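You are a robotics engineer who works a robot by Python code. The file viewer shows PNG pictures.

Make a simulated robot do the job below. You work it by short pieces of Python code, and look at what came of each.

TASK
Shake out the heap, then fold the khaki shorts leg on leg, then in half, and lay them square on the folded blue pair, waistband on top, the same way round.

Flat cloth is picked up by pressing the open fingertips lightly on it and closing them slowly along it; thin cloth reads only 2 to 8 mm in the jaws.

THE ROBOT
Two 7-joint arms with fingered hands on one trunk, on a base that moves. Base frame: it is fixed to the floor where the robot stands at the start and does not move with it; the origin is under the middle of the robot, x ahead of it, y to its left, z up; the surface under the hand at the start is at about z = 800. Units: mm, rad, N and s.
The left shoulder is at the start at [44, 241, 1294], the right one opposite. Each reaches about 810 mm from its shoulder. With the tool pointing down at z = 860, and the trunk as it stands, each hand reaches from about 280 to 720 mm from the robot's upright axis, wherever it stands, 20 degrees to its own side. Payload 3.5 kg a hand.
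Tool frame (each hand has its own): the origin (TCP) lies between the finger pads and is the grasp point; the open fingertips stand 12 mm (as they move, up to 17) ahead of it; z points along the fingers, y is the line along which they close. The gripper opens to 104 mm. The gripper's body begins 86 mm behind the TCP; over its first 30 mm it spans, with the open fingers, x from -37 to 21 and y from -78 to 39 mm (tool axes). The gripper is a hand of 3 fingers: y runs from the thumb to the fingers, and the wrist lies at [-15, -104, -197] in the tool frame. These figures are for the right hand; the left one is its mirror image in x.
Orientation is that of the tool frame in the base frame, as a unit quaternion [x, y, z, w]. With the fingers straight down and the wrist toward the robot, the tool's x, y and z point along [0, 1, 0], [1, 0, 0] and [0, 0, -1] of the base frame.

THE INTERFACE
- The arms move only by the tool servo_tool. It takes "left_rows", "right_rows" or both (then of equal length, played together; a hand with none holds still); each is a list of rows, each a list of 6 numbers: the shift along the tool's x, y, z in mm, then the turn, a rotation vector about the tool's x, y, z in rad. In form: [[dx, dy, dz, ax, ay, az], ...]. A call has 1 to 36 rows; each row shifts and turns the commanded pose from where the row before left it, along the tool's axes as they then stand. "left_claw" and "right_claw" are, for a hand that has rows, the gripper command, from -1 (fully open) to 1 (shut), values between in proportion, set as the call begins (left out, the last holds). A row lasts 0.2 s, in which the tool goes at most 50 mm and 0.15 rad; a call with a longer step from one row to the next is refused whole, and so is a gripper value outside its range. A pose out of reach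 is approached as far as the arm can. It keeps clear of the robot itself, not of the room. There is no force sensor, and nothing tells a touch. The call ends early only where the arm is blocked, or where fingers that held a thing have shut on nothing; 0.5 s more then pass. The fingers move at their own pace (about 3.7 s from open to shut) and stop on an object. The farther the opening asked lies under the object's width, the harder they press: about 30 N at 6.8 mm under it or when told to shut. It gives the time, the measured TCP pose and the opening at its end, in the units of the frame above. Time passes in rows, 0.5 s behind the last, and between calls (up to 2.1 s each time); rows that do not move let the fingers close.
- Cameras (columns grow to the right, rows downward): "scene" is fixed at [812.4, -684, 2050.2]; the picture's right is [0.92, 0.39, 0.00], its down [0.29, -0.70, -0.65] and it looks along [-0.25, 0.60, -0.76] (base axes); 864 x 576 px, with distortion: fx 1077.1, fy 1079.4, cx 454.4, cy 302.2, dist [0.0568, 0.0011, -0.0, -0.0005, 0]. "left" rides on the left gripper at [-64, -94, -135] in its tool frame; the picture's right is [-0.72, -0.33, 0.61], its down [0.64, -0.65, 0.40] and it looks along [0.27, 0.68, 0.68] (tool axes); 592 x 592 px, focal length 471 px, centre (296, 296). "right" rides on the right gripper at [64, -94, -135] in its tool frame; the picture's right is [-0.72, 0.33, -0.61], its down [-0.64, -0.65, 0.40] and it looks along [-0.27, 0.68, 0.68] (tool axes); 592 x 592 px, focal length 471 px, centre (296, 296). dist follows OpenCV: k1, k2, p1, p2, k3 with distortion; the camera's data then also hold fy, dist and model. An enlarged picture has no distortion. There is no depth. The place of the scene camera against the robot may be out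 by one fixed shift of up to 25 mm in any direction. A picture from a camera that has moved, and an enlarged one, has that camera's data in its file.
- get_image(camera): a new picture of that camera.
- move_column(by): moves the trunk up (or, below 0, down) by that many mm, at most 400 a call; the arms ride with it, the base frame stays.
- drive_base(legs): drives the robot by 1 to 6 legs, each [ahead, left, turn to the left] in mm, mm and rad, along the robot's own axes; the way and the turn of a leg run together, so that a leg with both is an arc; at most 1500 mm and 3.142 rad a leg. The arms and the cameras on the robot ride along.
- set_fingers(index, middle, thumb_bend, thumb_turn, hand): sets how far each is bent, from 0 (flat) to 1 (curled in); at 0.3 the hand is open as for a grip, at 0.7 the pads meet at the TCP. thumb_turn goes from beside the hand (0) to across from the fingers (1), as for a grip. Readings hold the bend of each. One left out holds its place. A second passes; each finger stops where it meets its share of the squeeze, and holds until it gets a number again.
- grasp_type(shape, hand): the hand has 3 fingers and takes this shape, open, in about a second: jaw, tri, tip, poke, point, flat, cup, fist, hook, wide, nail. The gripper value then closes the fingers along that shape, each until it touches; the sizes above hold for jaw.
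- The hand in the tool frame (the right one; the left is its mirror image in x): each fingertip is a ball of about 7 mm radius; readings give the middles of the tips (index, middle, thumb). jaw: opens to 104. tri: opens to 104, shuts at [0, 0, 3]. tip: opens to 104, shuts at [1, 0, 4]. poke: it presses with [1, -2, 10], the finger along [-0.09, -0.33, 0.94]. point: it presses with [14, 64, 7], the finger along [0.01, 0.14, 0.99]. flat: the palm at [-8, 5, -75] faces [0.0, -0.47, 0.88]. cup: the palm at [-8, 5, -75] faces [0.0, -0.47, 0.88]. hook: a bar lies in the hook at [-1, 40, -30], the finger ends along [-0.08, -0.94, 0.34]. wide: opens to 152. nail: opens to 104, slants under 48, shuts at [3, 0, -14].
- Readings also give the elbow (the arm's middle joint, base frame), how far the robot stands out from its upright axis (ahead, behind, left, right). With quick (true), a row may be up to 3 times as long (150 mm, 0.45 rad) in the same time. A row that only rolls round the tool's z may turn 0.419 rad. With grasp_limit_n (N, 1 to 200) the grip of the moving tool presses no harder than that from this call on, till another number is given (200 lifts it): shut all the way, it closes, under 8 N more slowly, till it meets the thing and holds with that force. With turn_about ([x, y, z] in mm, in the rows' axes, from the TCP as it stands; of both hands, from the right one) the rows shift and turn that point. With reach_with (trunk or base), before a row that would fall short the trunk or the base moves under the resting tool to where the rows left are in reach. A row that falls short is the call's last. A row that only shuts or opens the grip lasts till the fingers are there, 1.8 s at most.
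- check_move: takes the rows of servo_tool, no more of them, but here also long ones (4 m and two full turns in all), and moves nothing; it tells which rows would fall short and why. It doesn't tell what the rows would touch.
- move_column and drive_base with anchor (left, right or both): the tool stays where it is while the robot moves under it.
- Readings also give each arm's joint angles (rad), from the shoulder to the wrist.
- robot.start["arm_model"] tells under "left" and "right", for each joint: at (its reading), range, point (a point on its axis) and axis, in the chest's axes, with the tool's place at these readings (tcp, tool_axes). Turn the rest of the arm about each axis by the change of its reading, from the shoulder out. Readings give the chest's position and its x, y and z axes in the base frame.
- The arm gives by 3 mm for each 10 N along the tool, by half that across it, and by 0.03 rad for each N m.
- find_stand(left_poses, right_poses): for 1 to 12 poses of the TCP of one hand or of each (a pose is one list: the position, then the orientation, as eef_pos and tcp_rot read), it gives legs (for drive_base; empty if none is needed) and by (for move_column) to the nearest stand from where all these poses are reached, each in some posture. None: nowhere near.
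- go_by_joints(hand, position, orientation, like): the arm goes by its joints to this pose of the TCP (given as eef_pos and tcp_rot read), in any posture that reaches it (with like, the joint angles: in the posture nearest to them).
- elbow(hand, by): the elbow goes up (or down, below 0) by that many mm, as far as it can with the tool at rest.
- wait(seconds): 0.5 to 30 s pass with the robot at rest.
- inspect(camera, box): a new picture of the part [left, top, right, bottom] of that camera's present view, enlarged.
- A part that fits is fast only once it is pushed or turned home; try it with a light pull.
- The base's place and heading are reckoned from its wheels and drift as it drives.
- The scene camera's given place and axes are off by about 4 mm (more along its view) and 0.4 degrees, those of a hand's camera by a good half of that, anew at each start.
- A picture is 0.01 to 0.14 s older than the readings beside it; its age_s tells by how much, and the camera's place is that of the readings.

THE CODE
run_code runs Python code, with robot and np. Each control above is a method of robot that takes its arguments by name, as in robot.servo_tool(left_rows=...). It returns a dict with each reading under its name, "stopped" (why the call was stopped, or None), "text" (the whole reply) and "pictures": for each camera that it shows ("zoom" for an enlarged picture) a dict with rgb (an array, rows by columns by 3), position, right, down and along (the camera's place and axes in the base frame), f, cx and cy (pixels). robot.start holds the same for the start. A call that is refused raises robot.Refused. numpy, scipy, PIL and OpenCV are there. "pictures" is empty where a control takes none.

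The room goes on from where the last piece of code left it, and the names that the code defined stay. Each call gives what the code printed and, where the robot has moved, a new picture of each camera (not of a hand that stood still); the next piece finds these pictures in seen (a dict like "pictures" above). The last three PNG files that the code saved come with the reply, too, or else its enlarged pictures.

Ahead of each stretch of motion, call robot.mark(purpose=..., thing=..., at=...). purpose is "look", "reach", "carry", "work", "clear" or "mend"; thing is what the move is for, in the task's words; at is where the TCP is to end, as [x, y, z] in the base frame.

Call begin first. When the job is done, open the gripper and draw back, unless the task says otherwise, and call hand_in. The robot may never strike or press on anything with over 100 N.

Request:
begin()

```text
The code runs in /workdir/runs/start0.
clock: 0.0
left_eef_pos: [366.0, 293.9, 1037.6]
left_tcp_rot: [0.707, 0.707, 0.0, 0.0]
left_width: 103.7
left_shape: jaw
left_bend: [0.3, 0.3, 0.3, 0.97]
left_fingertips: [[-5.0, 57.9, 2.3], [10.7, 59.0, 3.8], [0.2, -59.1, 2.2]]
left_joint angles: [0.091, 0.756, 0.026, 2.51, 0.618, -1.714, 0.579]
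left_elbow: [78.0, 448.0, 1076.0]
right_eef_pos: [467.7, -67.1, 993.4]
right_tcp_rot: [0.707, 0.707, 0.0, 0.0]
right_width: 103.6
right_shape: jaw
right_bend: [0.3, 0.3, 0.3, 0.97]
right_fingertips: [[6.1, 58.0, 2.8], [-11.1, 59.0, 3.3], [-0.1, -58.4, 1.4]]
right_joint angles: [0.578, 0.136, -0.696, 1.96, 0.017, -1.77, 0.71]
right_elbow: [211.0, -263.0, 1042.0]
trunk travel left (down, up): [-390.0, 364.0]
robot x, y, heading: [-3.2, 2.3, -0.006]
stands out: [540.0, 240.0, 520.0, 330.0]
chest position: [24.1, 0.0, 1295.6]
chest axes: [[0.9978, 0.0, -0.067], [0.0, 1.0, 0.0], [0.067, 0.0, 0.9978]]
at 0 s; pictures: scene, right, left
```

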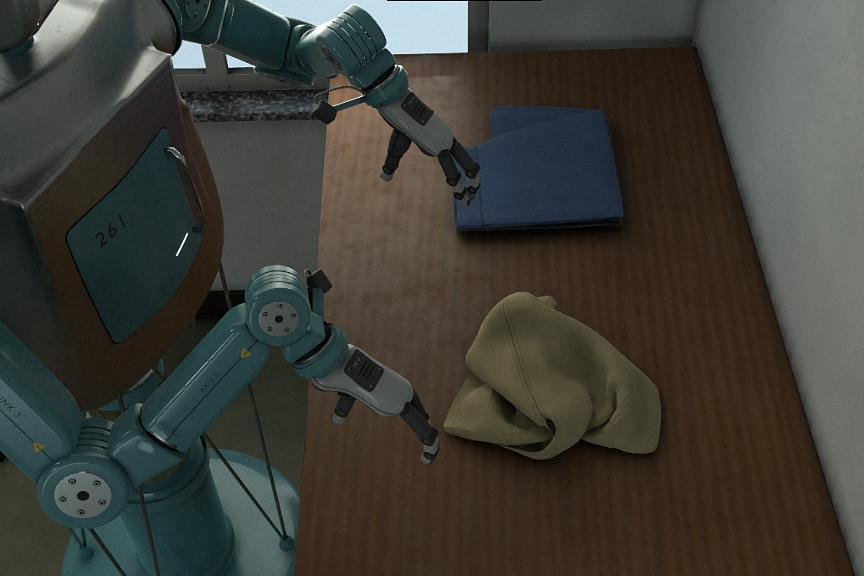

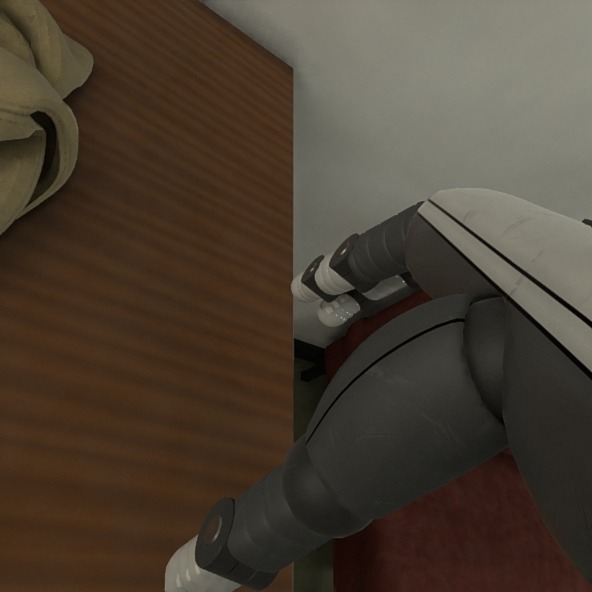

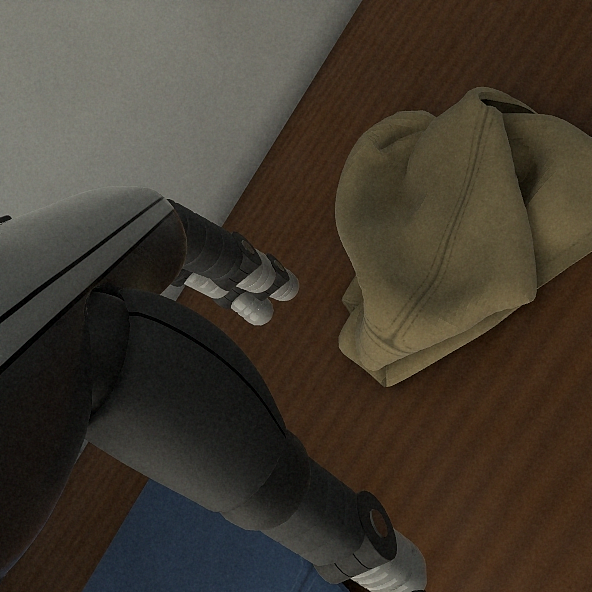

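```python
import numpy as np, cv2, json
from PIL import Image
s=robot.start
print(s.keys())
for k,v in s['pictures'].items():
    print(k,{a:(b if a!='rgb' else b.shape) for a,b in v.items()})
print(json.dumps(s['arm_model'])[:3000])
r=robot.inspect(camera='scene',box=[425,270,685,480])
Image.fromarray(r['pictures']['zoom']['rgb']).save('z1.png')
r2=robot.inspect(camera='scene',box=[430,80,650,250])
Image.fromarray(r2['pictures']['zoom']['rgb']).save('z2.png')
r3=robot.inspect(camera='left',box=[310,70,592,400])
Image.fromarray(r3['pictures']['zoom']['rgb']).save('z3.png')
print({a:(b if a!='rgb' else b.shape) for a,b in r['pictures']['zoom'].items()})
```

```text
dict_keys(['stopped', 'text', 'clock', 'left_eef_pos', 'left_tcp_rot', 'left_width', 'left_shape', 'left_bend', 'left_fingertips', 'left_joint angles', 'left_elbow', 'right_eef_pos', 'right_tcp_rot', 'right_width', 'right_shape', 'right_bend', 'right_fingertips', 'right_joint angles', 'right_elbow', 'trunk travel left (down, up)', 'robot x, y, heading', 'stands out', 'chest position', 'chest axes', 'pictures', 'arm_model'])
scene {'position': array([ 812.4, -684. , 2050.2]), 'right': array([0.9227, 0.3854, 0.    ]), 'down': array([ 0.2923, -0.6998, -0.6518]), 'along': array([-0.2512,  0.6015, -0.7584]), 'f': 1077.1, 'cx': 454.4, 'cy': 302.2, 'fy': 1079.4, 'dist': array([ 0.0568,  0.0011, -0.    , -0.0005,  0.    ]), 'model': 'radial', 'age_s': 0.069, 'rgb': (576, 864, 3)}
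right {'position': array([ 373.2,   -3.5, 1127.8]), 'right': array([ 0.3259, -0.719 ,  0.6139]), 'down': array([-0.6525, -0.641 , -0.4044]), 'along': array([ 0.6842, -0.2687, -0.6779]), 'f': 471.1, 'cx': 296.0, 'cy': 296.0, 'age_s': 0.022, 'rgb': (592, 592, 3)}
left {'position': array([ 271.1,  229.7, 1173.2]), 'right': array([-0.326 , -0.7189, -0.6139]), 'down': array([-0.6522,  0.6412, -0.4045]), 'along': array([ 0.6844,  0.2685, -0.678 ]), 'f': 471.1, 'cx': 296.0, 'cy': 296.0, 'age_s': 0.027, 'rgb': (592, 592, 3)}
{"left": {"at": [0.09041, 0.75625, 0.0267, 2.50978, 0.61802, -1.71339, 0.57945], "range": [[-1.15192, 2.96706], [-0.40143, 2.56563], [-2.56563, 2.56563], [0.03491, 2.51327], [-2.86234, 2.86234], [-2.00713, 2.00713], [-3.00197, 3.00197]], "point": [[20.0, 173.5, 0.0], [20.0, 240.5, 0.0], [25.9, 302.6, -65.5], [68.4, 448.0, -215.4], [140.1, 411.8, -167.4], [241.2, 309.1, -44.5], [277.1, 309.1, -86.2]], "axis": [[0.0, -1.0, 0.0], [0.9959, 0.0, 0.0904], [-0.0657, -0.6862, 0.7244], [0.0886, -0.7272, -0.6807], [-0.5339, 0.5423, -0.6487], [-0.415, -0.8365, -0.3577], [-0.6534, 0.0005, 0.757]], "slides": [false, false, false, false, false, false, false], "tcp": [358.4, 294.0, -234.4], "tool_axes": [[0.0006, 1.0, -0.0001], [0.9978, -0.0006, 0.0662], [0.0662, -0.0001, -0.9978]]}, "right": {"at": [0.57735, 0.13614, -0.69586, 1.96035, 0.0171, -1.77046, 0.70965], "range": [[-1.15192, 2.96706], [-0.40143, 2.56563], [-2.56563, 2.56563], [0.03491, 2.51327], [-2.86234, 2.86234], [-2.00713, 2.00713], [-3.00197, 3.00197]], "point": [[20.0, -173.5, 0.0], [20.0, -240.5, 0.0], [68.9, -252.8, -75.1], [202.9, -263.2, -240.4], [263.5, -203.0, -202.1], [345.5, -82.0, -81.8], [381.5, -82.0, -123.4]], "axis": [[0.0, -1.0, 0.0], [-0.8379, 0.0, -0.5458], [0.5408, -0.1358, -0.8301], [0.4802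, -0.7604, 0.4372], [0.4335, 0.639, 0.6354], [0.4931, -0.7584, 0.4263], [0.6533, -0.0007, -0.7571]], "slides": [false, false, false, false, false, false, false], "tcp": [462.8, -67.1, -271.7], "tool_axes": [[0.0002, 1.0, -0.0008], [0.9978, -0.0002, 0.0662], [0.0662, -0.0008, -0.9978]]}}
{'position': array([ 812.4, -684. , 2050.2]), 'right': array([0.9227, 0.3854, 0.    ]), 'down': array([ 0.2923, -0.6998, -0.6518]), 'along': array([-0.2512,  0.6015, -0.7584]), 'f': 2964.6, 'cx': 155.8, 'cy': 88.2, 'age_s': 0.069, 'rgb': (576, 864, 3)}
at 0 s; pictures: z1.png, z2.png, z3.png
```

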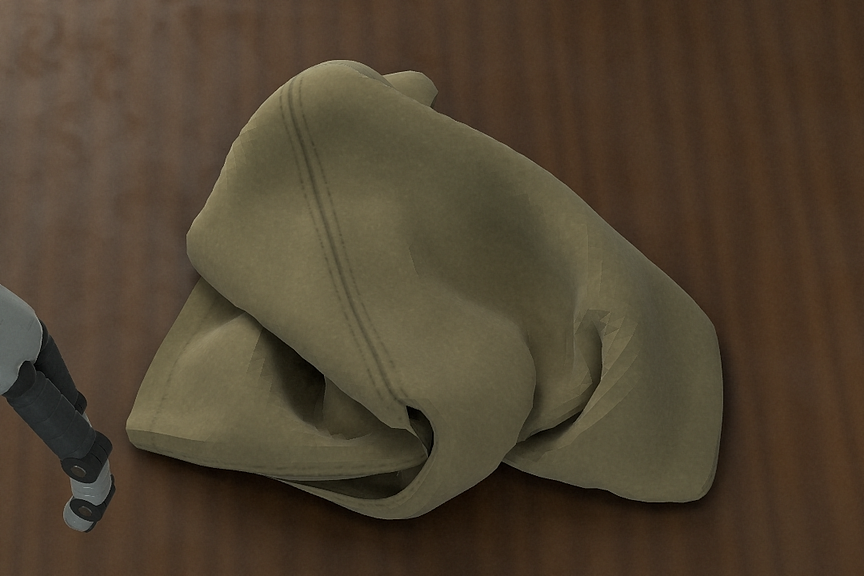

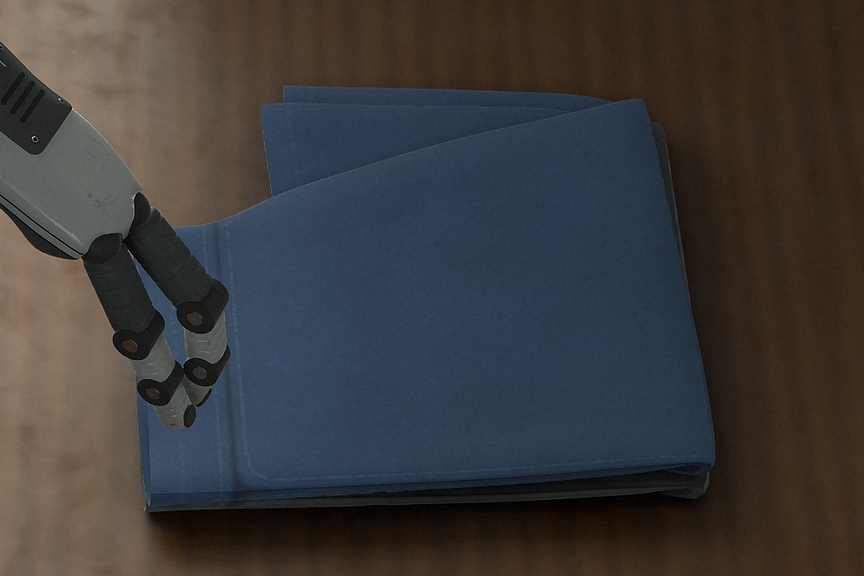

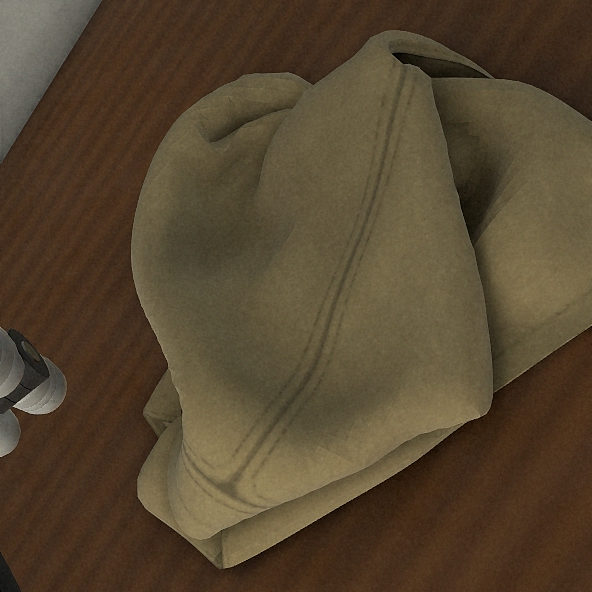

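```python
from scipy.spatial.transform import Rotation as Rot
from PIL import ImageDraw
np.set_printoptions(precision=1,suppress=True,linewidth=150)
def camR(p):
    R=np.array([p['right'],p['down'],p['along']],float)
    u,_,vt=np.linalg.svd(R); return u@vt
def proj(p,P):
    P=np.atleast_2d(np.array(P,float)); c=(P-p['position'])@camR(p).T
    x=c[:,0]/c[:,2]; y=c[:,1]/c[:,2]
    if 'dist' in p and p['dist'] is not None:
        k1,k2,p1,p2,k3=p['dist']; r2=x*x+y*y; k=1+k1*r2+k2*r2**2+k3*r2**3
        x,y=x*k+2*p1*x*y+p2*(r2+2*x*x), y*k+p1*(r2+2*y*y)+2*p2*x*y
    return np.stack([p['f']*x+p['cx'],p.get('fy',p['f'])*y+p['cy']],1)
def ray(p,u,v):
    x=(u-p['cx'])/p['f']; y=(v-p['cy'])/p.get('fy',p['f'])
    if 'dist' in p and p['dist'] is not None:
        x,y=cv2.undistortPoints(np.array([[[x,y]]],float),np.eye(3),np.array(p['dist'],float))[0,0]
    d=camR(p).T@np.array([x,y,1]); return np.array(p['position'],float),d/np.linalg.norm(d)
def onz(p,u,v,z=800):
    o,d=ray(p,u,v); return o+d*(z-o[2])/d[2]
def tri(*obs):
    A=np.zeros((3,3));b=np.zeros(3);rs=[]
    for p,u,v in obs:
        o,d=ray(p,u,v);M=np.eye(3)-np.outer(d,d);A+=M;b+=M@o;rs.append((o,M))
    P=np.linalg.solve(A,b); return P,[round(float(np.linalg.norm(M@(P-o))),1) for o,M in rs]
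def ortho(p,x0,x1,y0,y1,z=800,sc=1.0,name='o.png',grid=50,gain=1.4):
    # image up=+x, left=+y
    H=int((x1-x0)*sc);W=int((y1-y0)*sc)
    X,Y=np.meshgrid(x1-np.arange(H)/sc,y1-np.arange(W)/sc,indexing='ij')
    uv=proj(p,np.stack([X.ravel(),Y.ravel(),np.full(X.size,z)],1)).astype(np.float32)
    im=cv2.remap(p['rgb'],uv[:,0].reshape(H,W),uv[:,1].reshape(H,W),cv2.INTER_CUBIC)
    im=np.clip(im*gain,0,255).astype(np.uint8)
    I=Image.fromarray(im);d=ImageDraw.Draw(I,'RGBA')
    if grid:
        for x in range(int(np.ceil(x0/grid))*grid,int(x1)+1,grid):
            d.line([0,(x1-x)*sc,W,(x1-x)*sc],fill=(255,255,255,60));d.text((2,(x1-x)*sc),str(x),fill=(255,255,0,255))
        for y in range(int(np.ceil(y0/grid))*grid,int(y1)+1,grid):
            d.line([(y1-y)*sc,0,(y1-y)*sc,H],fill=(255,255,255,60));d.text(((y1-y)*sc+2,2),str(y),fill=(255,255,0,255))
    I.save(name);return I
S0=robot.start['pictures']
ortho(S0['scene'],100,1150,-450,850,sc=0.8,name='o.png')
sc=S0['scene']
for n,uv in dict(t1=(330,57),t2=(695,47),t3=(297,570),t4=(856,570),b1=(456,231),b2=(622,226),b3=(604,110),b4=(494,107)).items(): print(n,onz(sc,*uv))
Z1=r['pictures']['zoom'];Z2=r2['pictures']['zoom'];Z3=r3['pictures']['zoom']
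print(tri((Z1,405,405),(Z3,405,62)))
print(tri((Z1,188,245),(Z3,490,410)))
print(tri((Z1,127,430),(S0['right'],0,250)))
print(tri((Z1,408,428),(S0['right'],37,134)))
print(tri((Z1,700,498),(S0['right'],92,62)))
```

```text
t1 [-54.3 780.3 800. ]
t2 [ 575.  1075.3  800. ]
t3 [ 386.5 -177.2  800. ]
t4 [1031.6   94.6  800. ]
b1 [342.1 448.7 800. ]
b2 [587.  563.1 800. ]
b3 [471.4 831.7 800. ]
b4 [285.4 763.6 800. ]
(array([606.6, 115.4, 862.2]), [2.8, 2.8])
(array([459.2, 198.3, 816.2]), [3.1, 3.1])
(array([497.8,  47.8, 884. ]), [7.8, 7.8])
(array([610.6, 112.3, 845.7]), [4.0, 4.0])
(array([751.3, 156.3, 805.9]), [3.1, 3.1])
at 0 s; pictures: o.png
```

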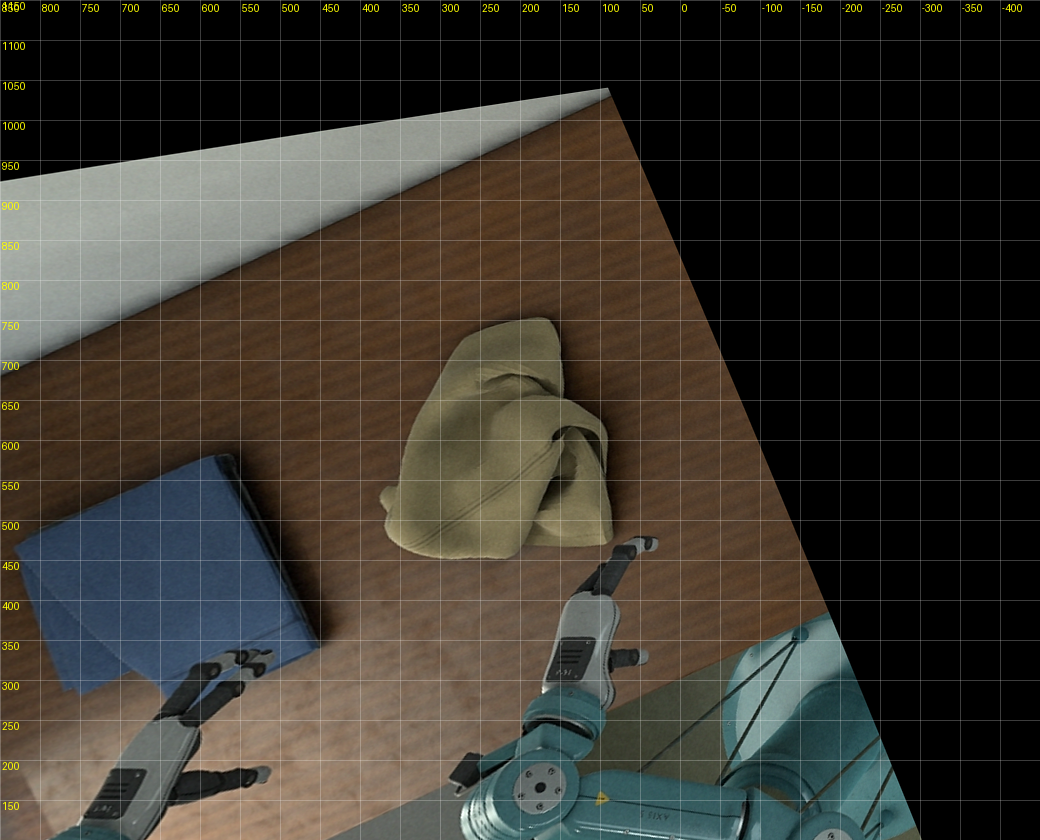

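```python
TH=np.radians(24.75)
RT=np.array([[np.cos(TH),-np.sin(TH),0],[np.sin(TH),np.cos(TH),0],[0,0,1]])  # table->base
def T2B(p): return RT@np.array(p,float)
def B2T(p): return RT.T@np.array(p,float)
for n,uv in dict(t1=(330,57),t2=(695,47),t3=(297,570),t4=(856,570)).items(): print(n,B2T(onz(sc,*uv)))
for uv in [(293,70),(293,300),(293,580),(200,3)]: print(uv,B2T(onz(S0['right'],*uv)))
for uv in [(361,2),(226,220),(80,440),(20,555)]: print('L',uv,B2T(onz(S0['left'],*uv)))
def orthoT(p,u0,u1,v0,v1,z=800,sc=1.0,name='o.png',grid=50,gain=1.4):
    q=dict(p)
    for k in ('position','right','down','along'): q[k]=B2T(p[k])
    return ortho(q,u0,u1,v0,v1,z,sc,name,grid,gain)
def zoom(cam,box,name,gain=1.5):
    z=robot.inspect(camera=cam,box=box)['pictures']['zoom']
    Image.fromarray(np.clip(z['rgb']*gain,0,255).astype(np.uint8)).save(name); return z
Z4=zoom('left',[325,285,445,405],'z1.png',1.6)
Z5=zoom('right',[0,0,200,240],'z2.png',1.6)
Z6=zoom('scene',[530,170,660,250],'z3.png',2.2)
```

```text
t1 [277.4 731.4 800. ]
t2 [972.4 735.8 800. ]
t3 [ 276.8 -322.8  800. ]
t4 [ 976.4 -346.   800. ]
(293, 70) [ 956.8 -412.9  800. ]
(293, 300) [ 577.4 -412.   800. ]
(293, 580) [ 333.9 -411.5  800. ]
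(200, 3) [ 958.7 -264.9  800. ]
L (361, 2) [ 966.8 -378.7  800. ]
L (226, 220) [968.5  20.7 800. ]
L (80, 440) [994.4 422.  800. ]
L (20, 555) [967.6 599.1 800. ]
at 0 s; pictures: z1.png, z2.png, z3.png
```

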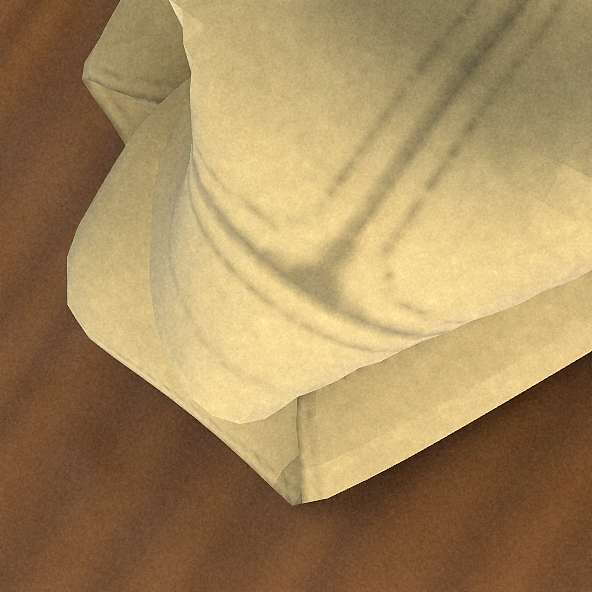

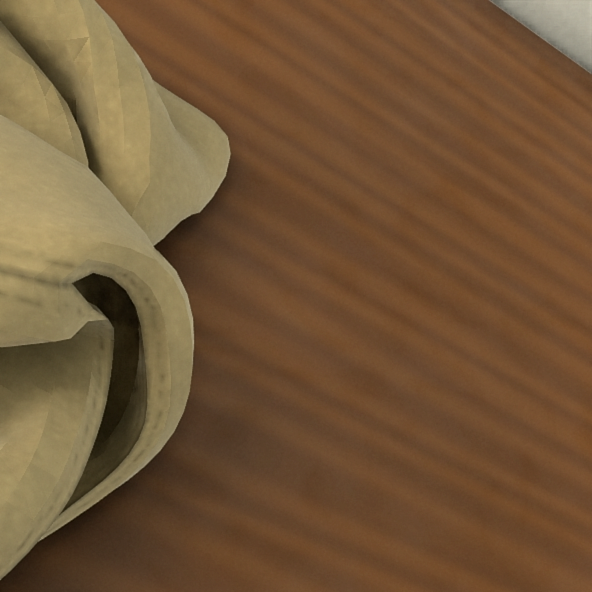

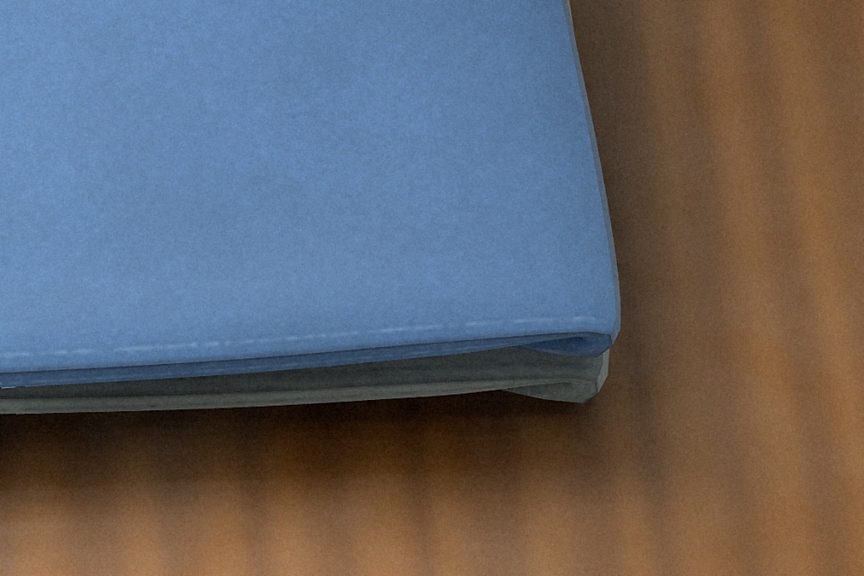

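```python
ST=robot.start
def pose(h,st=None):
    st=st or ST
    return np.array(st[h+'_eef_pos'],float),Rot.from_quat(st[h+'_tcp_rot'])
def tips(h,st=None):
    st=st or ST
    p,R=pose(h,st); return p+R.apply(np.array(st[h+'_fingertips'],float))
def overlay(p,pts,name,gain=1.5,rad=7):
    I=Image.fromarray(np.clip(p['rgb']*gain,0,255).astype(np.uint8));d=ImageDraw.Draw(I)
    for P in pts:
        uv=proj(p,P)[0]; r=rad*p['f']/np.dot(np.array(P)-p['position'],p['along'])
        d.ellipse([uv[0]-r,uv[1]-r,uv[0]+r,uv[1]+r],outline=(255,0,0))
    I.save(name)
za=robot.inspect(camera='scene',box=[310,380,460,480])['pictures']['zoom']
zb=robot.inspect(camera='scene',box=[360,125,510,225])['pictures']['zoom']
overlay(za,tips('right'),'z1.png');overlay(zb,tips('left'),'z2.png')
overlay(S0['left'],tips('left'),'z3.png')
print(proj(za,tips('right')),proj(zb,tips('left')))
```

```text
[[710.1 402.5]
 [680.5 472.9]
 [177.2 237. ]] [[613.8 450.6]
 [643.2 413.5]
 [169.2 304.6]]
at 0 s; pictures: z1.png, z2.png, z3.png
```

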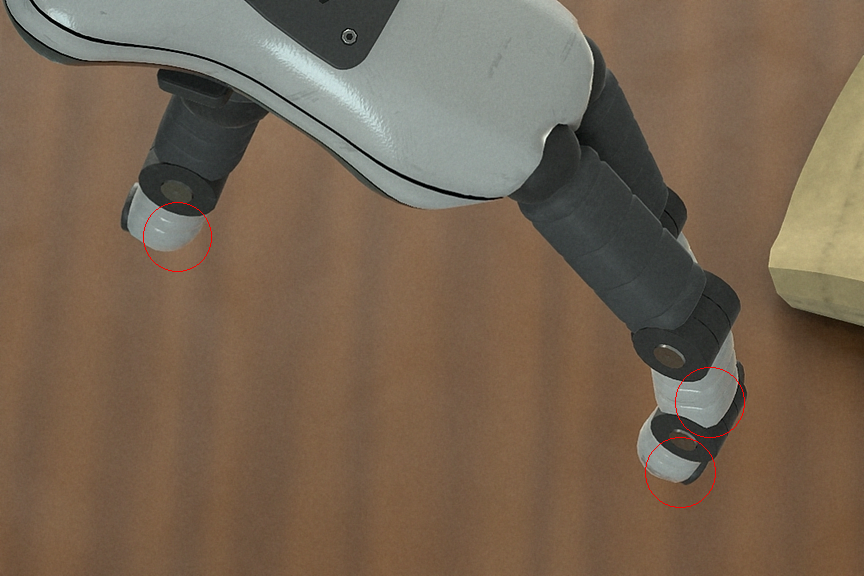

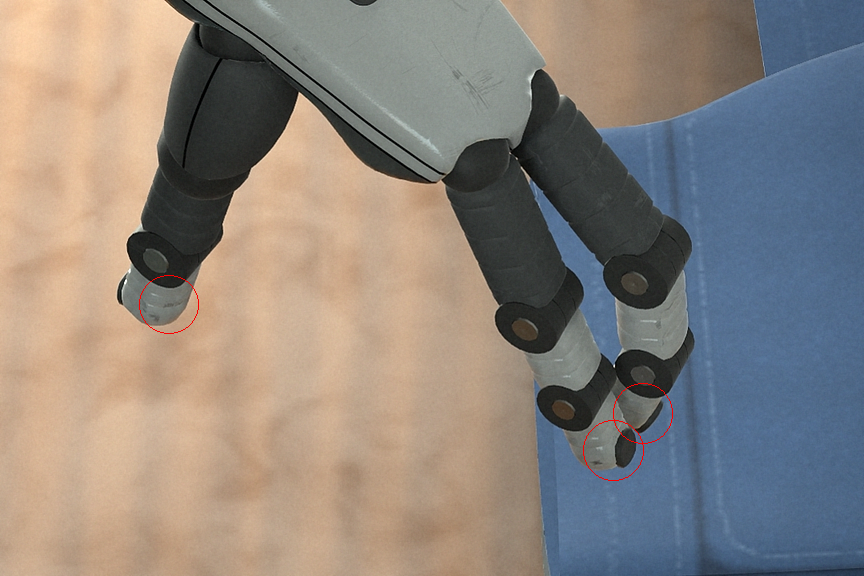

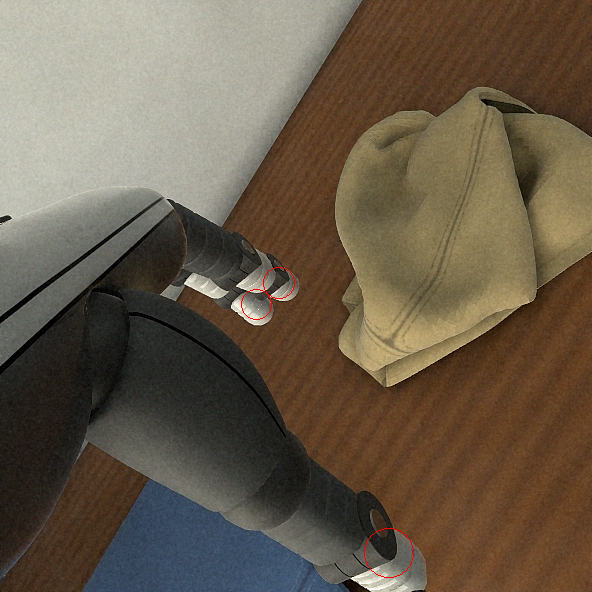

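```python
def upd(r):
    global ST
    ST={**ST,**{k:v for k,v in r.items()}}
    if r.get('stopped'): print('STOPPED:',r['stopped'])
    return r
def baseT():
    x,y,h=ST['robot x, y, heading']; p=B2T([x,y,0]); return p[0],p[1],h-TH
def legto(u,v,hd=0.0):
    x,y,h=ST['robot x, y, heading']; t=T2B([u,v,0])[:2]-[x,y]; dth=TH+hd-h
    a=h+dth/2; k=1/np.sinc(dth/2/np.pi)
    return [float(k*(np.cos(a)*t[0]+np.sin(a)*t[1])),float(k*(-np.sin(a)*t[0]+np.cos(a)*t[1])),float(dth)]
RTr=Rot.from_matrix(RT)
def poseT(h):
    p,R=pose(h); return B2T(p),RTr.inv()*R
def show():
    for h in('left','right'):
        p,R=poseT(h); m=R.as_matrix()
        print(h,'T',p,'y',np.round(m[:,1],2).tolist(),'z',np.round(m[:,2],2).tolist(),'w',ST[h+'_width'],'q',ST[h+'_joint angles'],'elb',B2T(ST[h+'_elbow']))
    print('base',np.round(baseT(),3).tolist(),'chest',B2T(ST['chest position']),'trunk',ST['trunk travel left (down, up)'],'t',ST['clock'])
robot.mark(purpose='reach',thing='khaki shorts (stand square to the table before the heap)',at=[490,335,950])
leg=legto(15,-75);print(leg)
r=upd(robot.drive_base(legs=[leg]));print(r['text']);show()
```

```text
[33.84605173683202, -73.46047112486856, 0.43796898986859656]
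clock: 1.9
left_eef_pos: [255.8, 358.0, 1037.6]
left_tcp_rot: [0.537, 0.843, 0.0, 0.0]
left_width: 103.7
left_shape: jaw
left_bend: [0.3, 0.3, 0.3, 0.97]
left_fingertips: [[-5.0, 57.9, 2.3], [10.7, 59.0, 3.8], [0.2, -59.1, 2.2]]
left_joint angles: [0.091, 0.756, 0.026, 2.51, 0.618, -1.714, 0.579]
left_elbow: [-71.0, 376.0, 1076.0]
right_eef_pos: [500.5, 73.9, 993.5]
right_tcp_rot: [0.537, 0.843, 0.0, 0.0]
right_width: 103.6
right_shape: jaw
right_bend: [0.3, 0.3, 0.3, 0.97]
right_fingertips: [[6.1, 58.0, 2.8], [-11.1, 59.0, 3.3], [-0.1, -58.4, 1.4]]
right_joint angles: [0.578, 0.136, -0.696, 1.96, 0.017, -1.77, 0.71]
right_elbow: [350.0, -212.0, 1042.0]
trunk travel left (down, up): [-390.0, 364.0]
robot x, y, heading: [44.4, -64.9, 0.434]
stands out: [540.0, 240.0, 520.0, 330.0]
chest position: [70.2, -52.9, 1295.5]
chest axes: [[0.9042, 0.4218, -0.067], [-0.4227, 0.9063, 0.0002], [0.0608, 0.0282, 0.9978]]
left T [ 382.2  218.  1037.6] y [1.0, 0.0, 0.0] z [0.0, 0.0, -1.0] w 103.7 q [0.091, 0.756, 0.026, 2.51, 0.618, -1.714, 0.579] elb [  92.9  371.2 1076. ]
right T [ 485.5 -142.4  993.5] y [1.0, 0.0, 0.0] z [0.0, 0.0, -1.0] w 103.6 q [0.578, 0.136, -0.696, 1.96, 0.017, -1.77, 0.71] elb [ 229.1 -339.1 1042. ]
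base [13.151, -77.527, 0.002] chest [  41.6  -77.4 1295.5] trunk [-390.0, 364.0] t 1.9
at 2 s; pictures: scene, right, left
```

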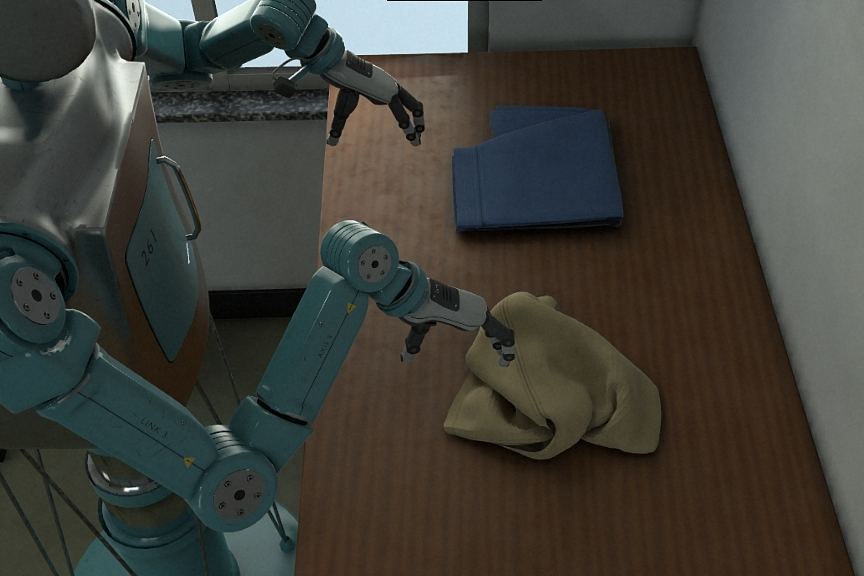

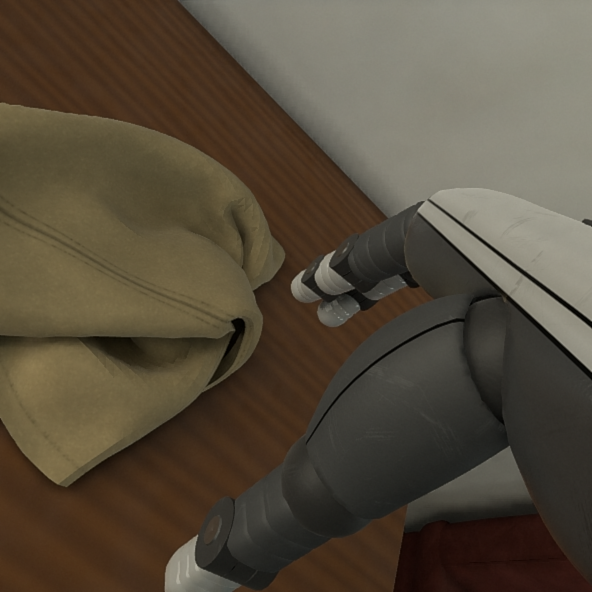

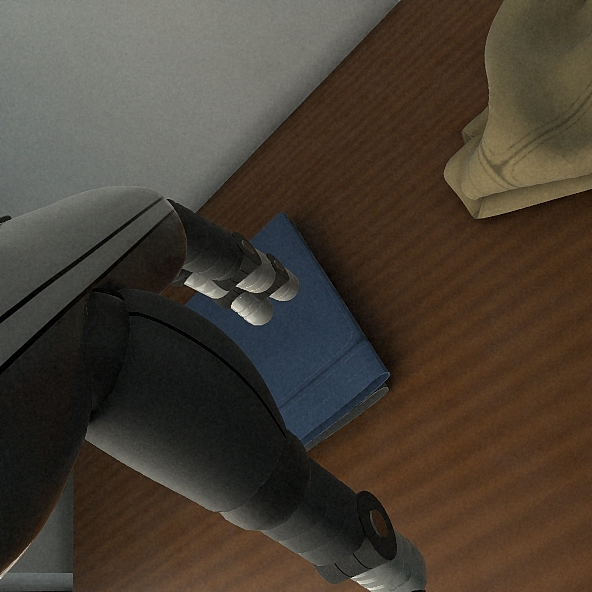

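```python
S1=dict(seen)
A1=zoom('left',[430,100,560,230],'z1.png',1.8)
A2=zoom('left',[270,320,410,460],'z2.png',2.2)
A3=zoom('scene',[435,90,645,245],'z3.png',1.8)
```

```text
at 2 s; pictures: z1.png, z2.png, z3.png
```

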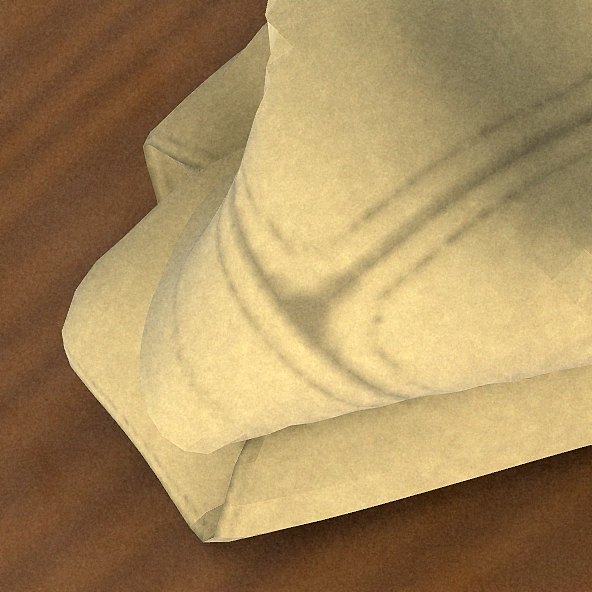

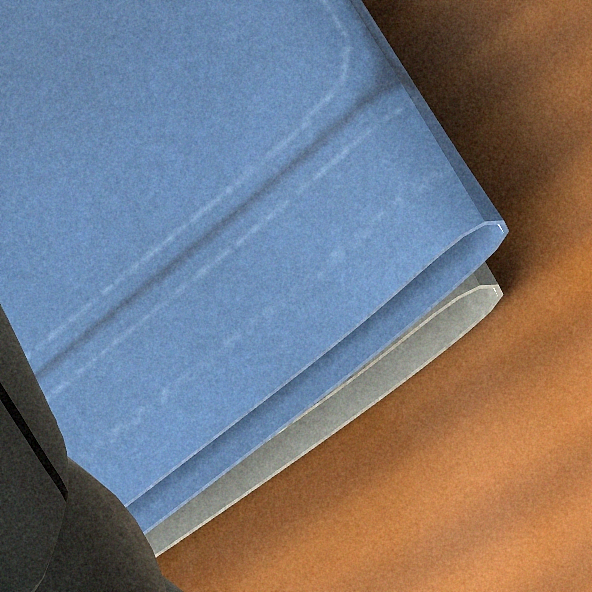

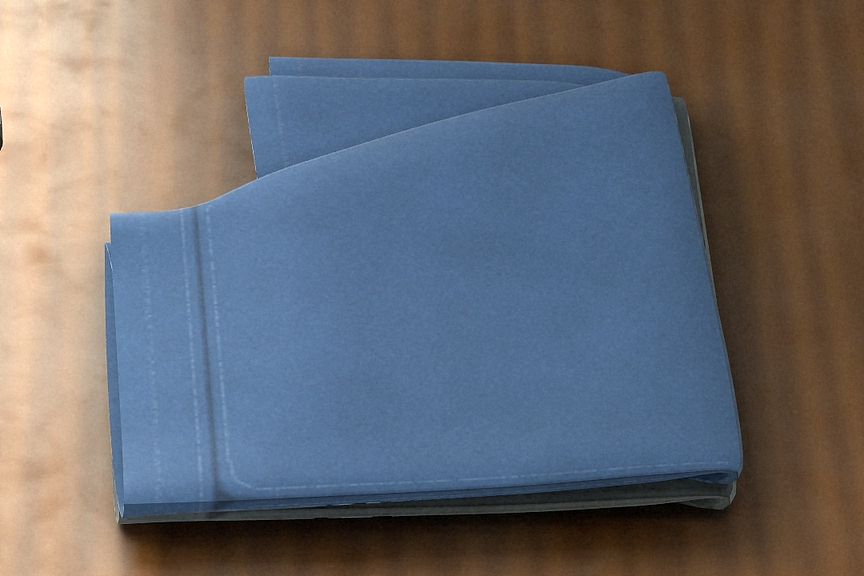

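```python
def triT(*o):
    P,e=tri(*o); return B2T(P),e
def onzT(p,u,v,z=800): return B2T(onz(p,u,v,z))
print('T',triT((Z4,315,277),(A1,305,315)))
print('corner near',triT((Z4,297,503),(A1,206,541)))
print('corner far',triT((Z4,84,75),(A1,145,146)), triT((Z4,84,75),(A1,145,146),(Z1,436,90)))
print('wb tip',triT((Z4,240,422),(A1,198,453)))
print('round',triT((Z4,68,300),(A1,63,335)))
print('crotch',triT((Z1,407,405),(S1['right'],232,321)))
print('hem inner',triT((Z1,130,442),(S1['right'],66,486)))
print('blue wb corner',triT((A2,495,222),(A3,124,503)),'grey',triT((A2,497,287),(A3,121,520)))
print('blue far corner',triT((S1['left'],283,212),(A3,741,470)))
for n,uv in dict(wb_r=(124,503),wb_l=(111,213),far_l=(664,72),far_r=(741,470),hem1=(245,77),hem2=(270,57)).items(): print(n,onzT(A3,*uv,825))
```

```text
T (array([572.3,  71. , 845. ]), [0.7, 0.7])
corner near (array([580.6, 106. , 801.9]), [0.6, 0.6])
corner far (array([678.5,  52.8, 803.5]), [0.7, 0.7]) (array([637. ,  61.9, 847.4]), [4.4, 3.9, 2.8])
wb tip (array([587.2,  97.8, 818.7]), [0.8, 0.8])
round (array([646.6,  95.7, 807.7]), [0.4, 0.4])
crotch (array([ 600.9, -147.7,  859.7]), [2.6, 2.6])
hem inner (array([ 466.6, -128.1,  807.6]), [2.3, 2.3])
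blue wb corner (array([498.6, 250.6, 823.7]), [2.4, 2.4]) grey (array([498.3, 263. , 801.6]), [1.6, 1.6])
blue far corner (array([765.7, 259. , 826.5]), [1.2, 1.2])
wb_r [500.1 251.8 825. ]
wb_l [501.3 438.5 825. ]
far_l [767.2 529.5 825. ]
far_r [766.8 262.1 825. ]
hem1 [568.2 533.1 825. ]
hem2 [581.  547.4 825. ]
at 2 s; pictures: none, as the robot has not moved
```

```python
from scipy.interpolate import PchipInterpolator, CubicSpline
from scipy.spatial.transform import Slerp, RotationSpline
def ori(z,y):
    z=np.array(z,float);z/=np.linalg.norm(z);y=np.array(y,float);y-=z*(y@z);y/=np.linalg.norm(y)
    return Rot.from_matrix(np.stack([np.cross(y,z),y,z],1))
DOWN=ori([0,0,-1],[1,0,0])
def yaw(deg,R=DOWN): return Rot.from_euler('z',deg,degrees=True)*R
def claw(w): return float(np.clip(1-w/52,-1,1))
def curve(h,wps):
    p0,R0=poseT(h);P=[p0];Rs=[R0]
    for w in wps:
        p,R=w if isinstance(w,tuple) else (w,None)
        P.append(np.array(p,float));Rs.append(R if R is not None else Rs[-1])
    d=[max(np.linalg.norm(P[i+1]-P[i]),(Rs[i].inv()*Rs[i+1]).magnitude()*300,1e-3) for i in range(len(P)-1)]
    s=np.r_[0,np.cumsum(d)];f=PchipInterpolator(s,np.array(P));g=Slerp(s,Rot.concatenate(Rs))
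    return s[-1],f,g
def ease(n,ramp=2):
    w=np.array([min(1,(i+1)/(ramp+1),(n-i)/(ramp+1)) for i in range(n)]);return np.cumsum(w)/w.sum()
def torows(h,poses):
    p,R=poseT(h);rows=[]
    for q,Q in poses:
        rows.append([float(a) for a in np.r_[R.inv().apply(np.array(q)-p),(R.inv()*Q).as_rotvec()]]);p,R=np.array(q,float),Q
    return rows
def plan(left=None,right=None,step=40,n=None,ramp=2):
    C={h:curve(h,w) for h,w in(('left',left),('right',right)) if w is not None}
    L=max(c[0] for c in C.values());n=n or max(1,int(np.ceil(L/step))+(ramp if L>step else 0))
    while True:
        e=ease(n,ramp);out={}
        for h,(Lh,f,g) in C.items():
            ss=np.clip(e*Lh,0,Lh);out[h+'_rows']=torows(h,[(f(x),g(x)) for x in ss])
        a=np.array([r for v in out.values() for r in v])
        if np.linalg.norm(a[:,:3],axis=1).max()<49.5 and np.linalg.norm(a[:,3:],axis=1).max()<0.148: return out
        n+=1
def chk(**k):
    r=robot.check_move(**plan(**k));print(r['text']);return r
def go(left=None,right=None,lw=None,rw=None,step=40,n=None,ramp=2,**kw):
    a=plan(left,right,step,n,ramp);N=len(next(iter(a.values())))
    if lw is not None: kw['left_claw']=claw(lw)
    if rw is not None: kw['right_claw']=claw(rw)
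    for i in range(0,N,36):
        r=upd(robot.servo_tool(**{k:v[i:i+36] for k,v in a.items()},**kw))
        if r.get('stopped'): break
    return r
def mark(purpose,thing,at): robot.mark(purpose=purpose,thing=thing,at=[float(round(x)) for x in T2B(at)])
L=[([585,72,905],DOWN)];Rr=[([420,-310,1030],yaw(35))]
chk(left=L,right=Rr)
```

```text
every row is in reach
left fingertips at the last pose, as now bent (base frame): [[556.0, 329.0, 902.0], [550.0, 345.0, 901.0], [447.0, 286.0, 903.0]]
right fingertips at the last pose, as now bent (base frame): [[535.0, -52.0, 1027.0], [550.0, -60.0, 1026.0], [481.0, -156.0, 1028.0]]
at 2 s; pictures: scene
```

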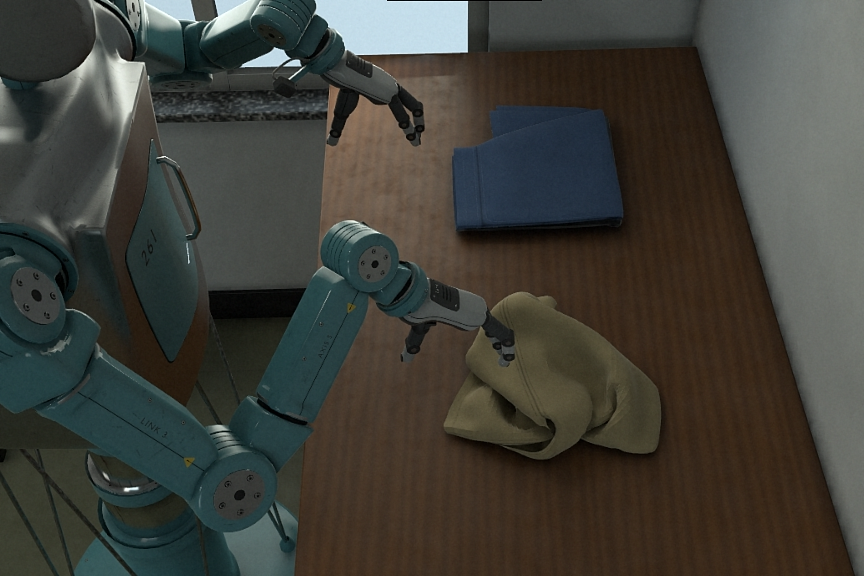

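```python
mark('reach','khaki shorts, waistband',[582,72,900])
go(left=[([582,72,900],DOWN)],right=Rr,lw=60,rw=70);show()
```

```text
left T [581.4  71.9 899.9] y [1.0, 0.0, -0.0] z [-0.0, 0.0, -1.0] w 60.0 q [0.606, 0.225, -0.564, 1.48, 0.136, -1.271, 0.548] elb [ 233.9  215.9 1051. ]
right T [ 419.9 -309.9 1030.7] y [0.82, 0.57, 0.0] z [0.0, -0.0, -1.0] w 68.8 q [0.326, 0.808, -0.209, 2.285, 0.948, -1.473, 0.12] elb [ 145.7 -531.9 1096. ]
base [13.248, -77.792, 0.002] chest [  41.6  -77.3 1295.7] trunk [-390.0, 364.0] t 4.4
at 4 s; pictures: scene, right, left
```

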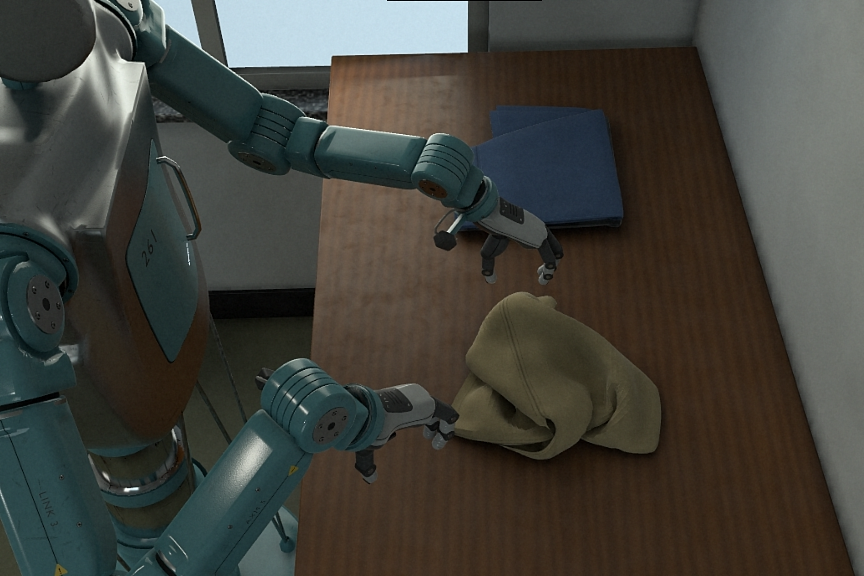

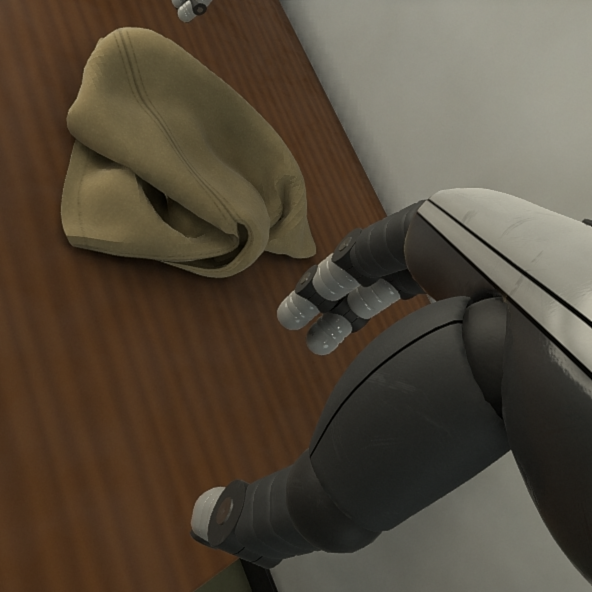

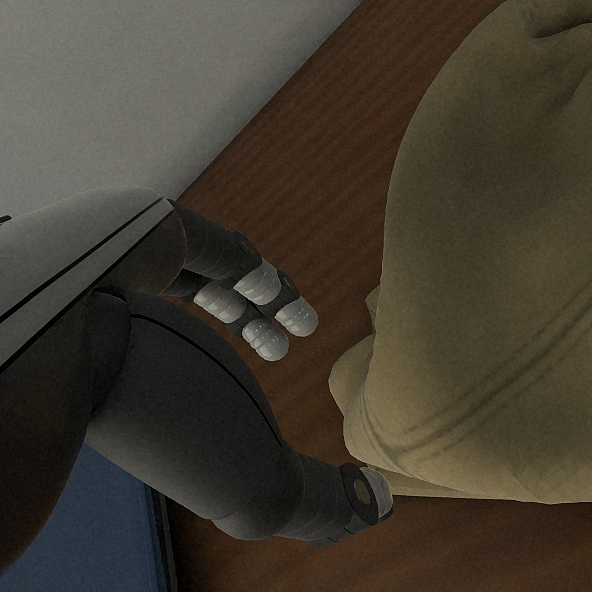

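```python
S2=dict(seen)
B1=zoom('left',[300,330,500,530],'z1.png',2.0)
B2=zoom('right',[40,10,330,300],'z2.png',1.7)
print('T',triT((Z4,315,277),(A1,305,315),(S2['left'],393,461)))
print(ST['left_fingertips'])
```

```text
T (array([561.1,  73. , 858.1]), [1.7, 1.8, 1.6])
[[-5.7, 37.1, 4.0], [11.1, 37.1, 4.0], [1.0, -36.7, 3.1]]
at 4 s; pictures: z1.png, z2.png
```

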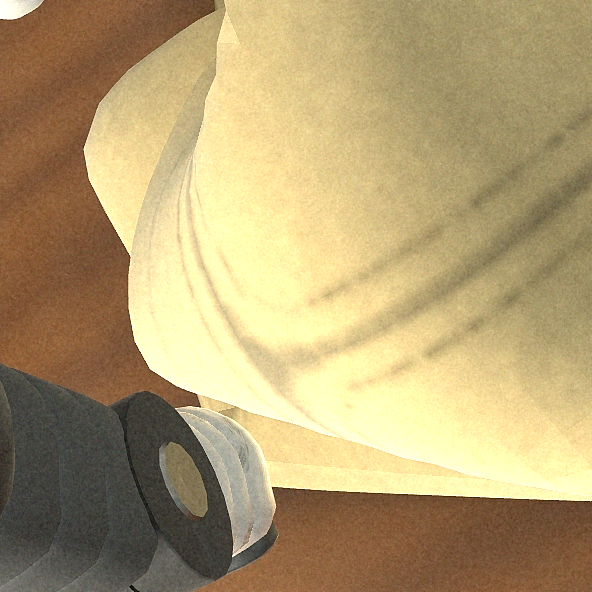

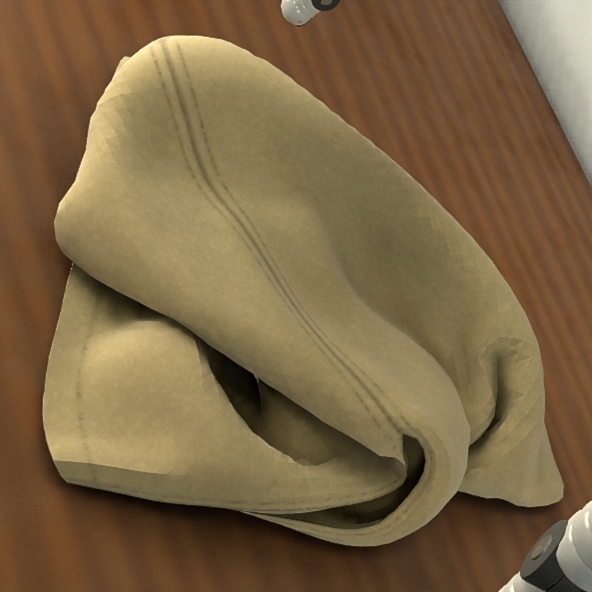

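```python
mark('reach','khaki shorts, waistband',[568,68,842])
go(left=[([570,69,875],DOWN),([568,68,842],DOWN)],step=20)
r=upd(robot.servo_tool(left_rows=[[0]*6]*2,left_claw=1));show()
print(ST['left_fingertips'])
```

```text
left T [567.9  68.1 841.9] y [1.0, -0.0, 0.0] z [0.0, 0.0, -1.0] w 0.0 q [0.529, 0.209, -0.586, 1.382, 0.08, -1.112, 0.572] elb [ 213.9  210.8 1038. ]
right T [ 420.2 -309.8 1030.5] y [0.82, 0.57, 0.0] z [0.0, -0.0, -1.0] w 68.8 q [0.328, 0.808, -0.209, 2.283, 0.946, -1.473, 0.122] elb [ 146.1 -531.  1096. ]
base [13.248, -77.792, 0.002] chest [  41.7  -77.5 1295.7] trunk [-390.0, 364.0] t 9.0
[[-7.1, 2.9, 3.7], [8.3, 4.6, 5.9], [0.3, -11.0, 4.1]]
at 9 s; pictures: scene, left
```

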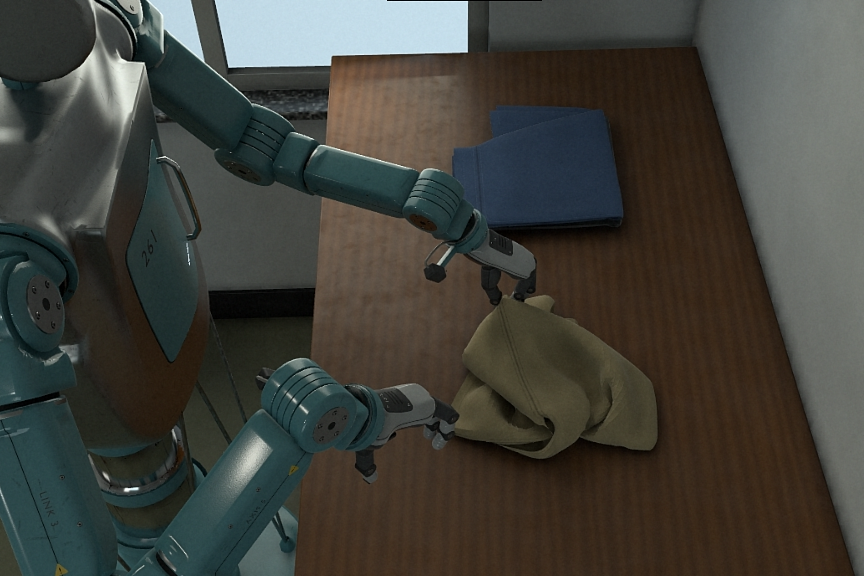

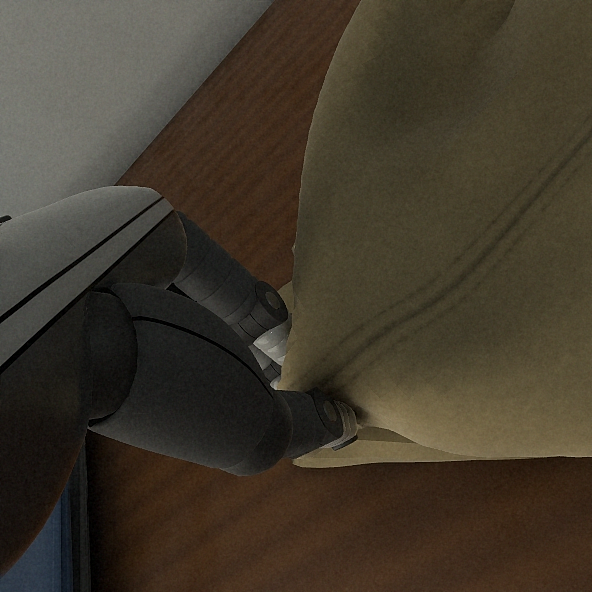

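```python
def pitch(deg,R=DOWN): # tilt fingers forward (away from robot)
    return Rot.from_euler('y',-deg,degrees=True)*R
Lp=[([570,55,930],DOWN),([560,-20,1180],yaw(-20,pitch(15)))]
chk(left=Lp)
mark('work','khaki shorts: lift the heap to shake it out',[560,-20,1180])
go(left=Lp,step=35);show()
```

```text
every row is in reach
left fingertips at the last pose, as now bent (base frame): [[521.0, 211.0, 1177.0], [522.0, 227.0, 1177.0], [507.0, 216.0, 1174.0]]
left T [ 560.2  -18.8 1179.7] y [0.91, -0.33, 0.26] z [0.24, -0.09, -0.97] w 0.0 q [1.033, 0.22, -0.616, 1.904, 0.457, -1.667, 0.501] elb [ 318.9  214.1 1145.1]
right T [ 420.3 -309.7 1030.4] y [0.82, 0.57, 0.0] z [0.0, -0.0, -1.0] w 68.8 q [0.328, 0.806, -0.211, 2.283, 0.946, -1.473, 0.122] elb [ 146.1 -531.  1096. ]
base [13.248, -77.792, 0.002] chest [  41.9  -77.3 1296. ] trunk [-390.0, 364.0] t 12.2
at 12 s; pictures: scene, left
```

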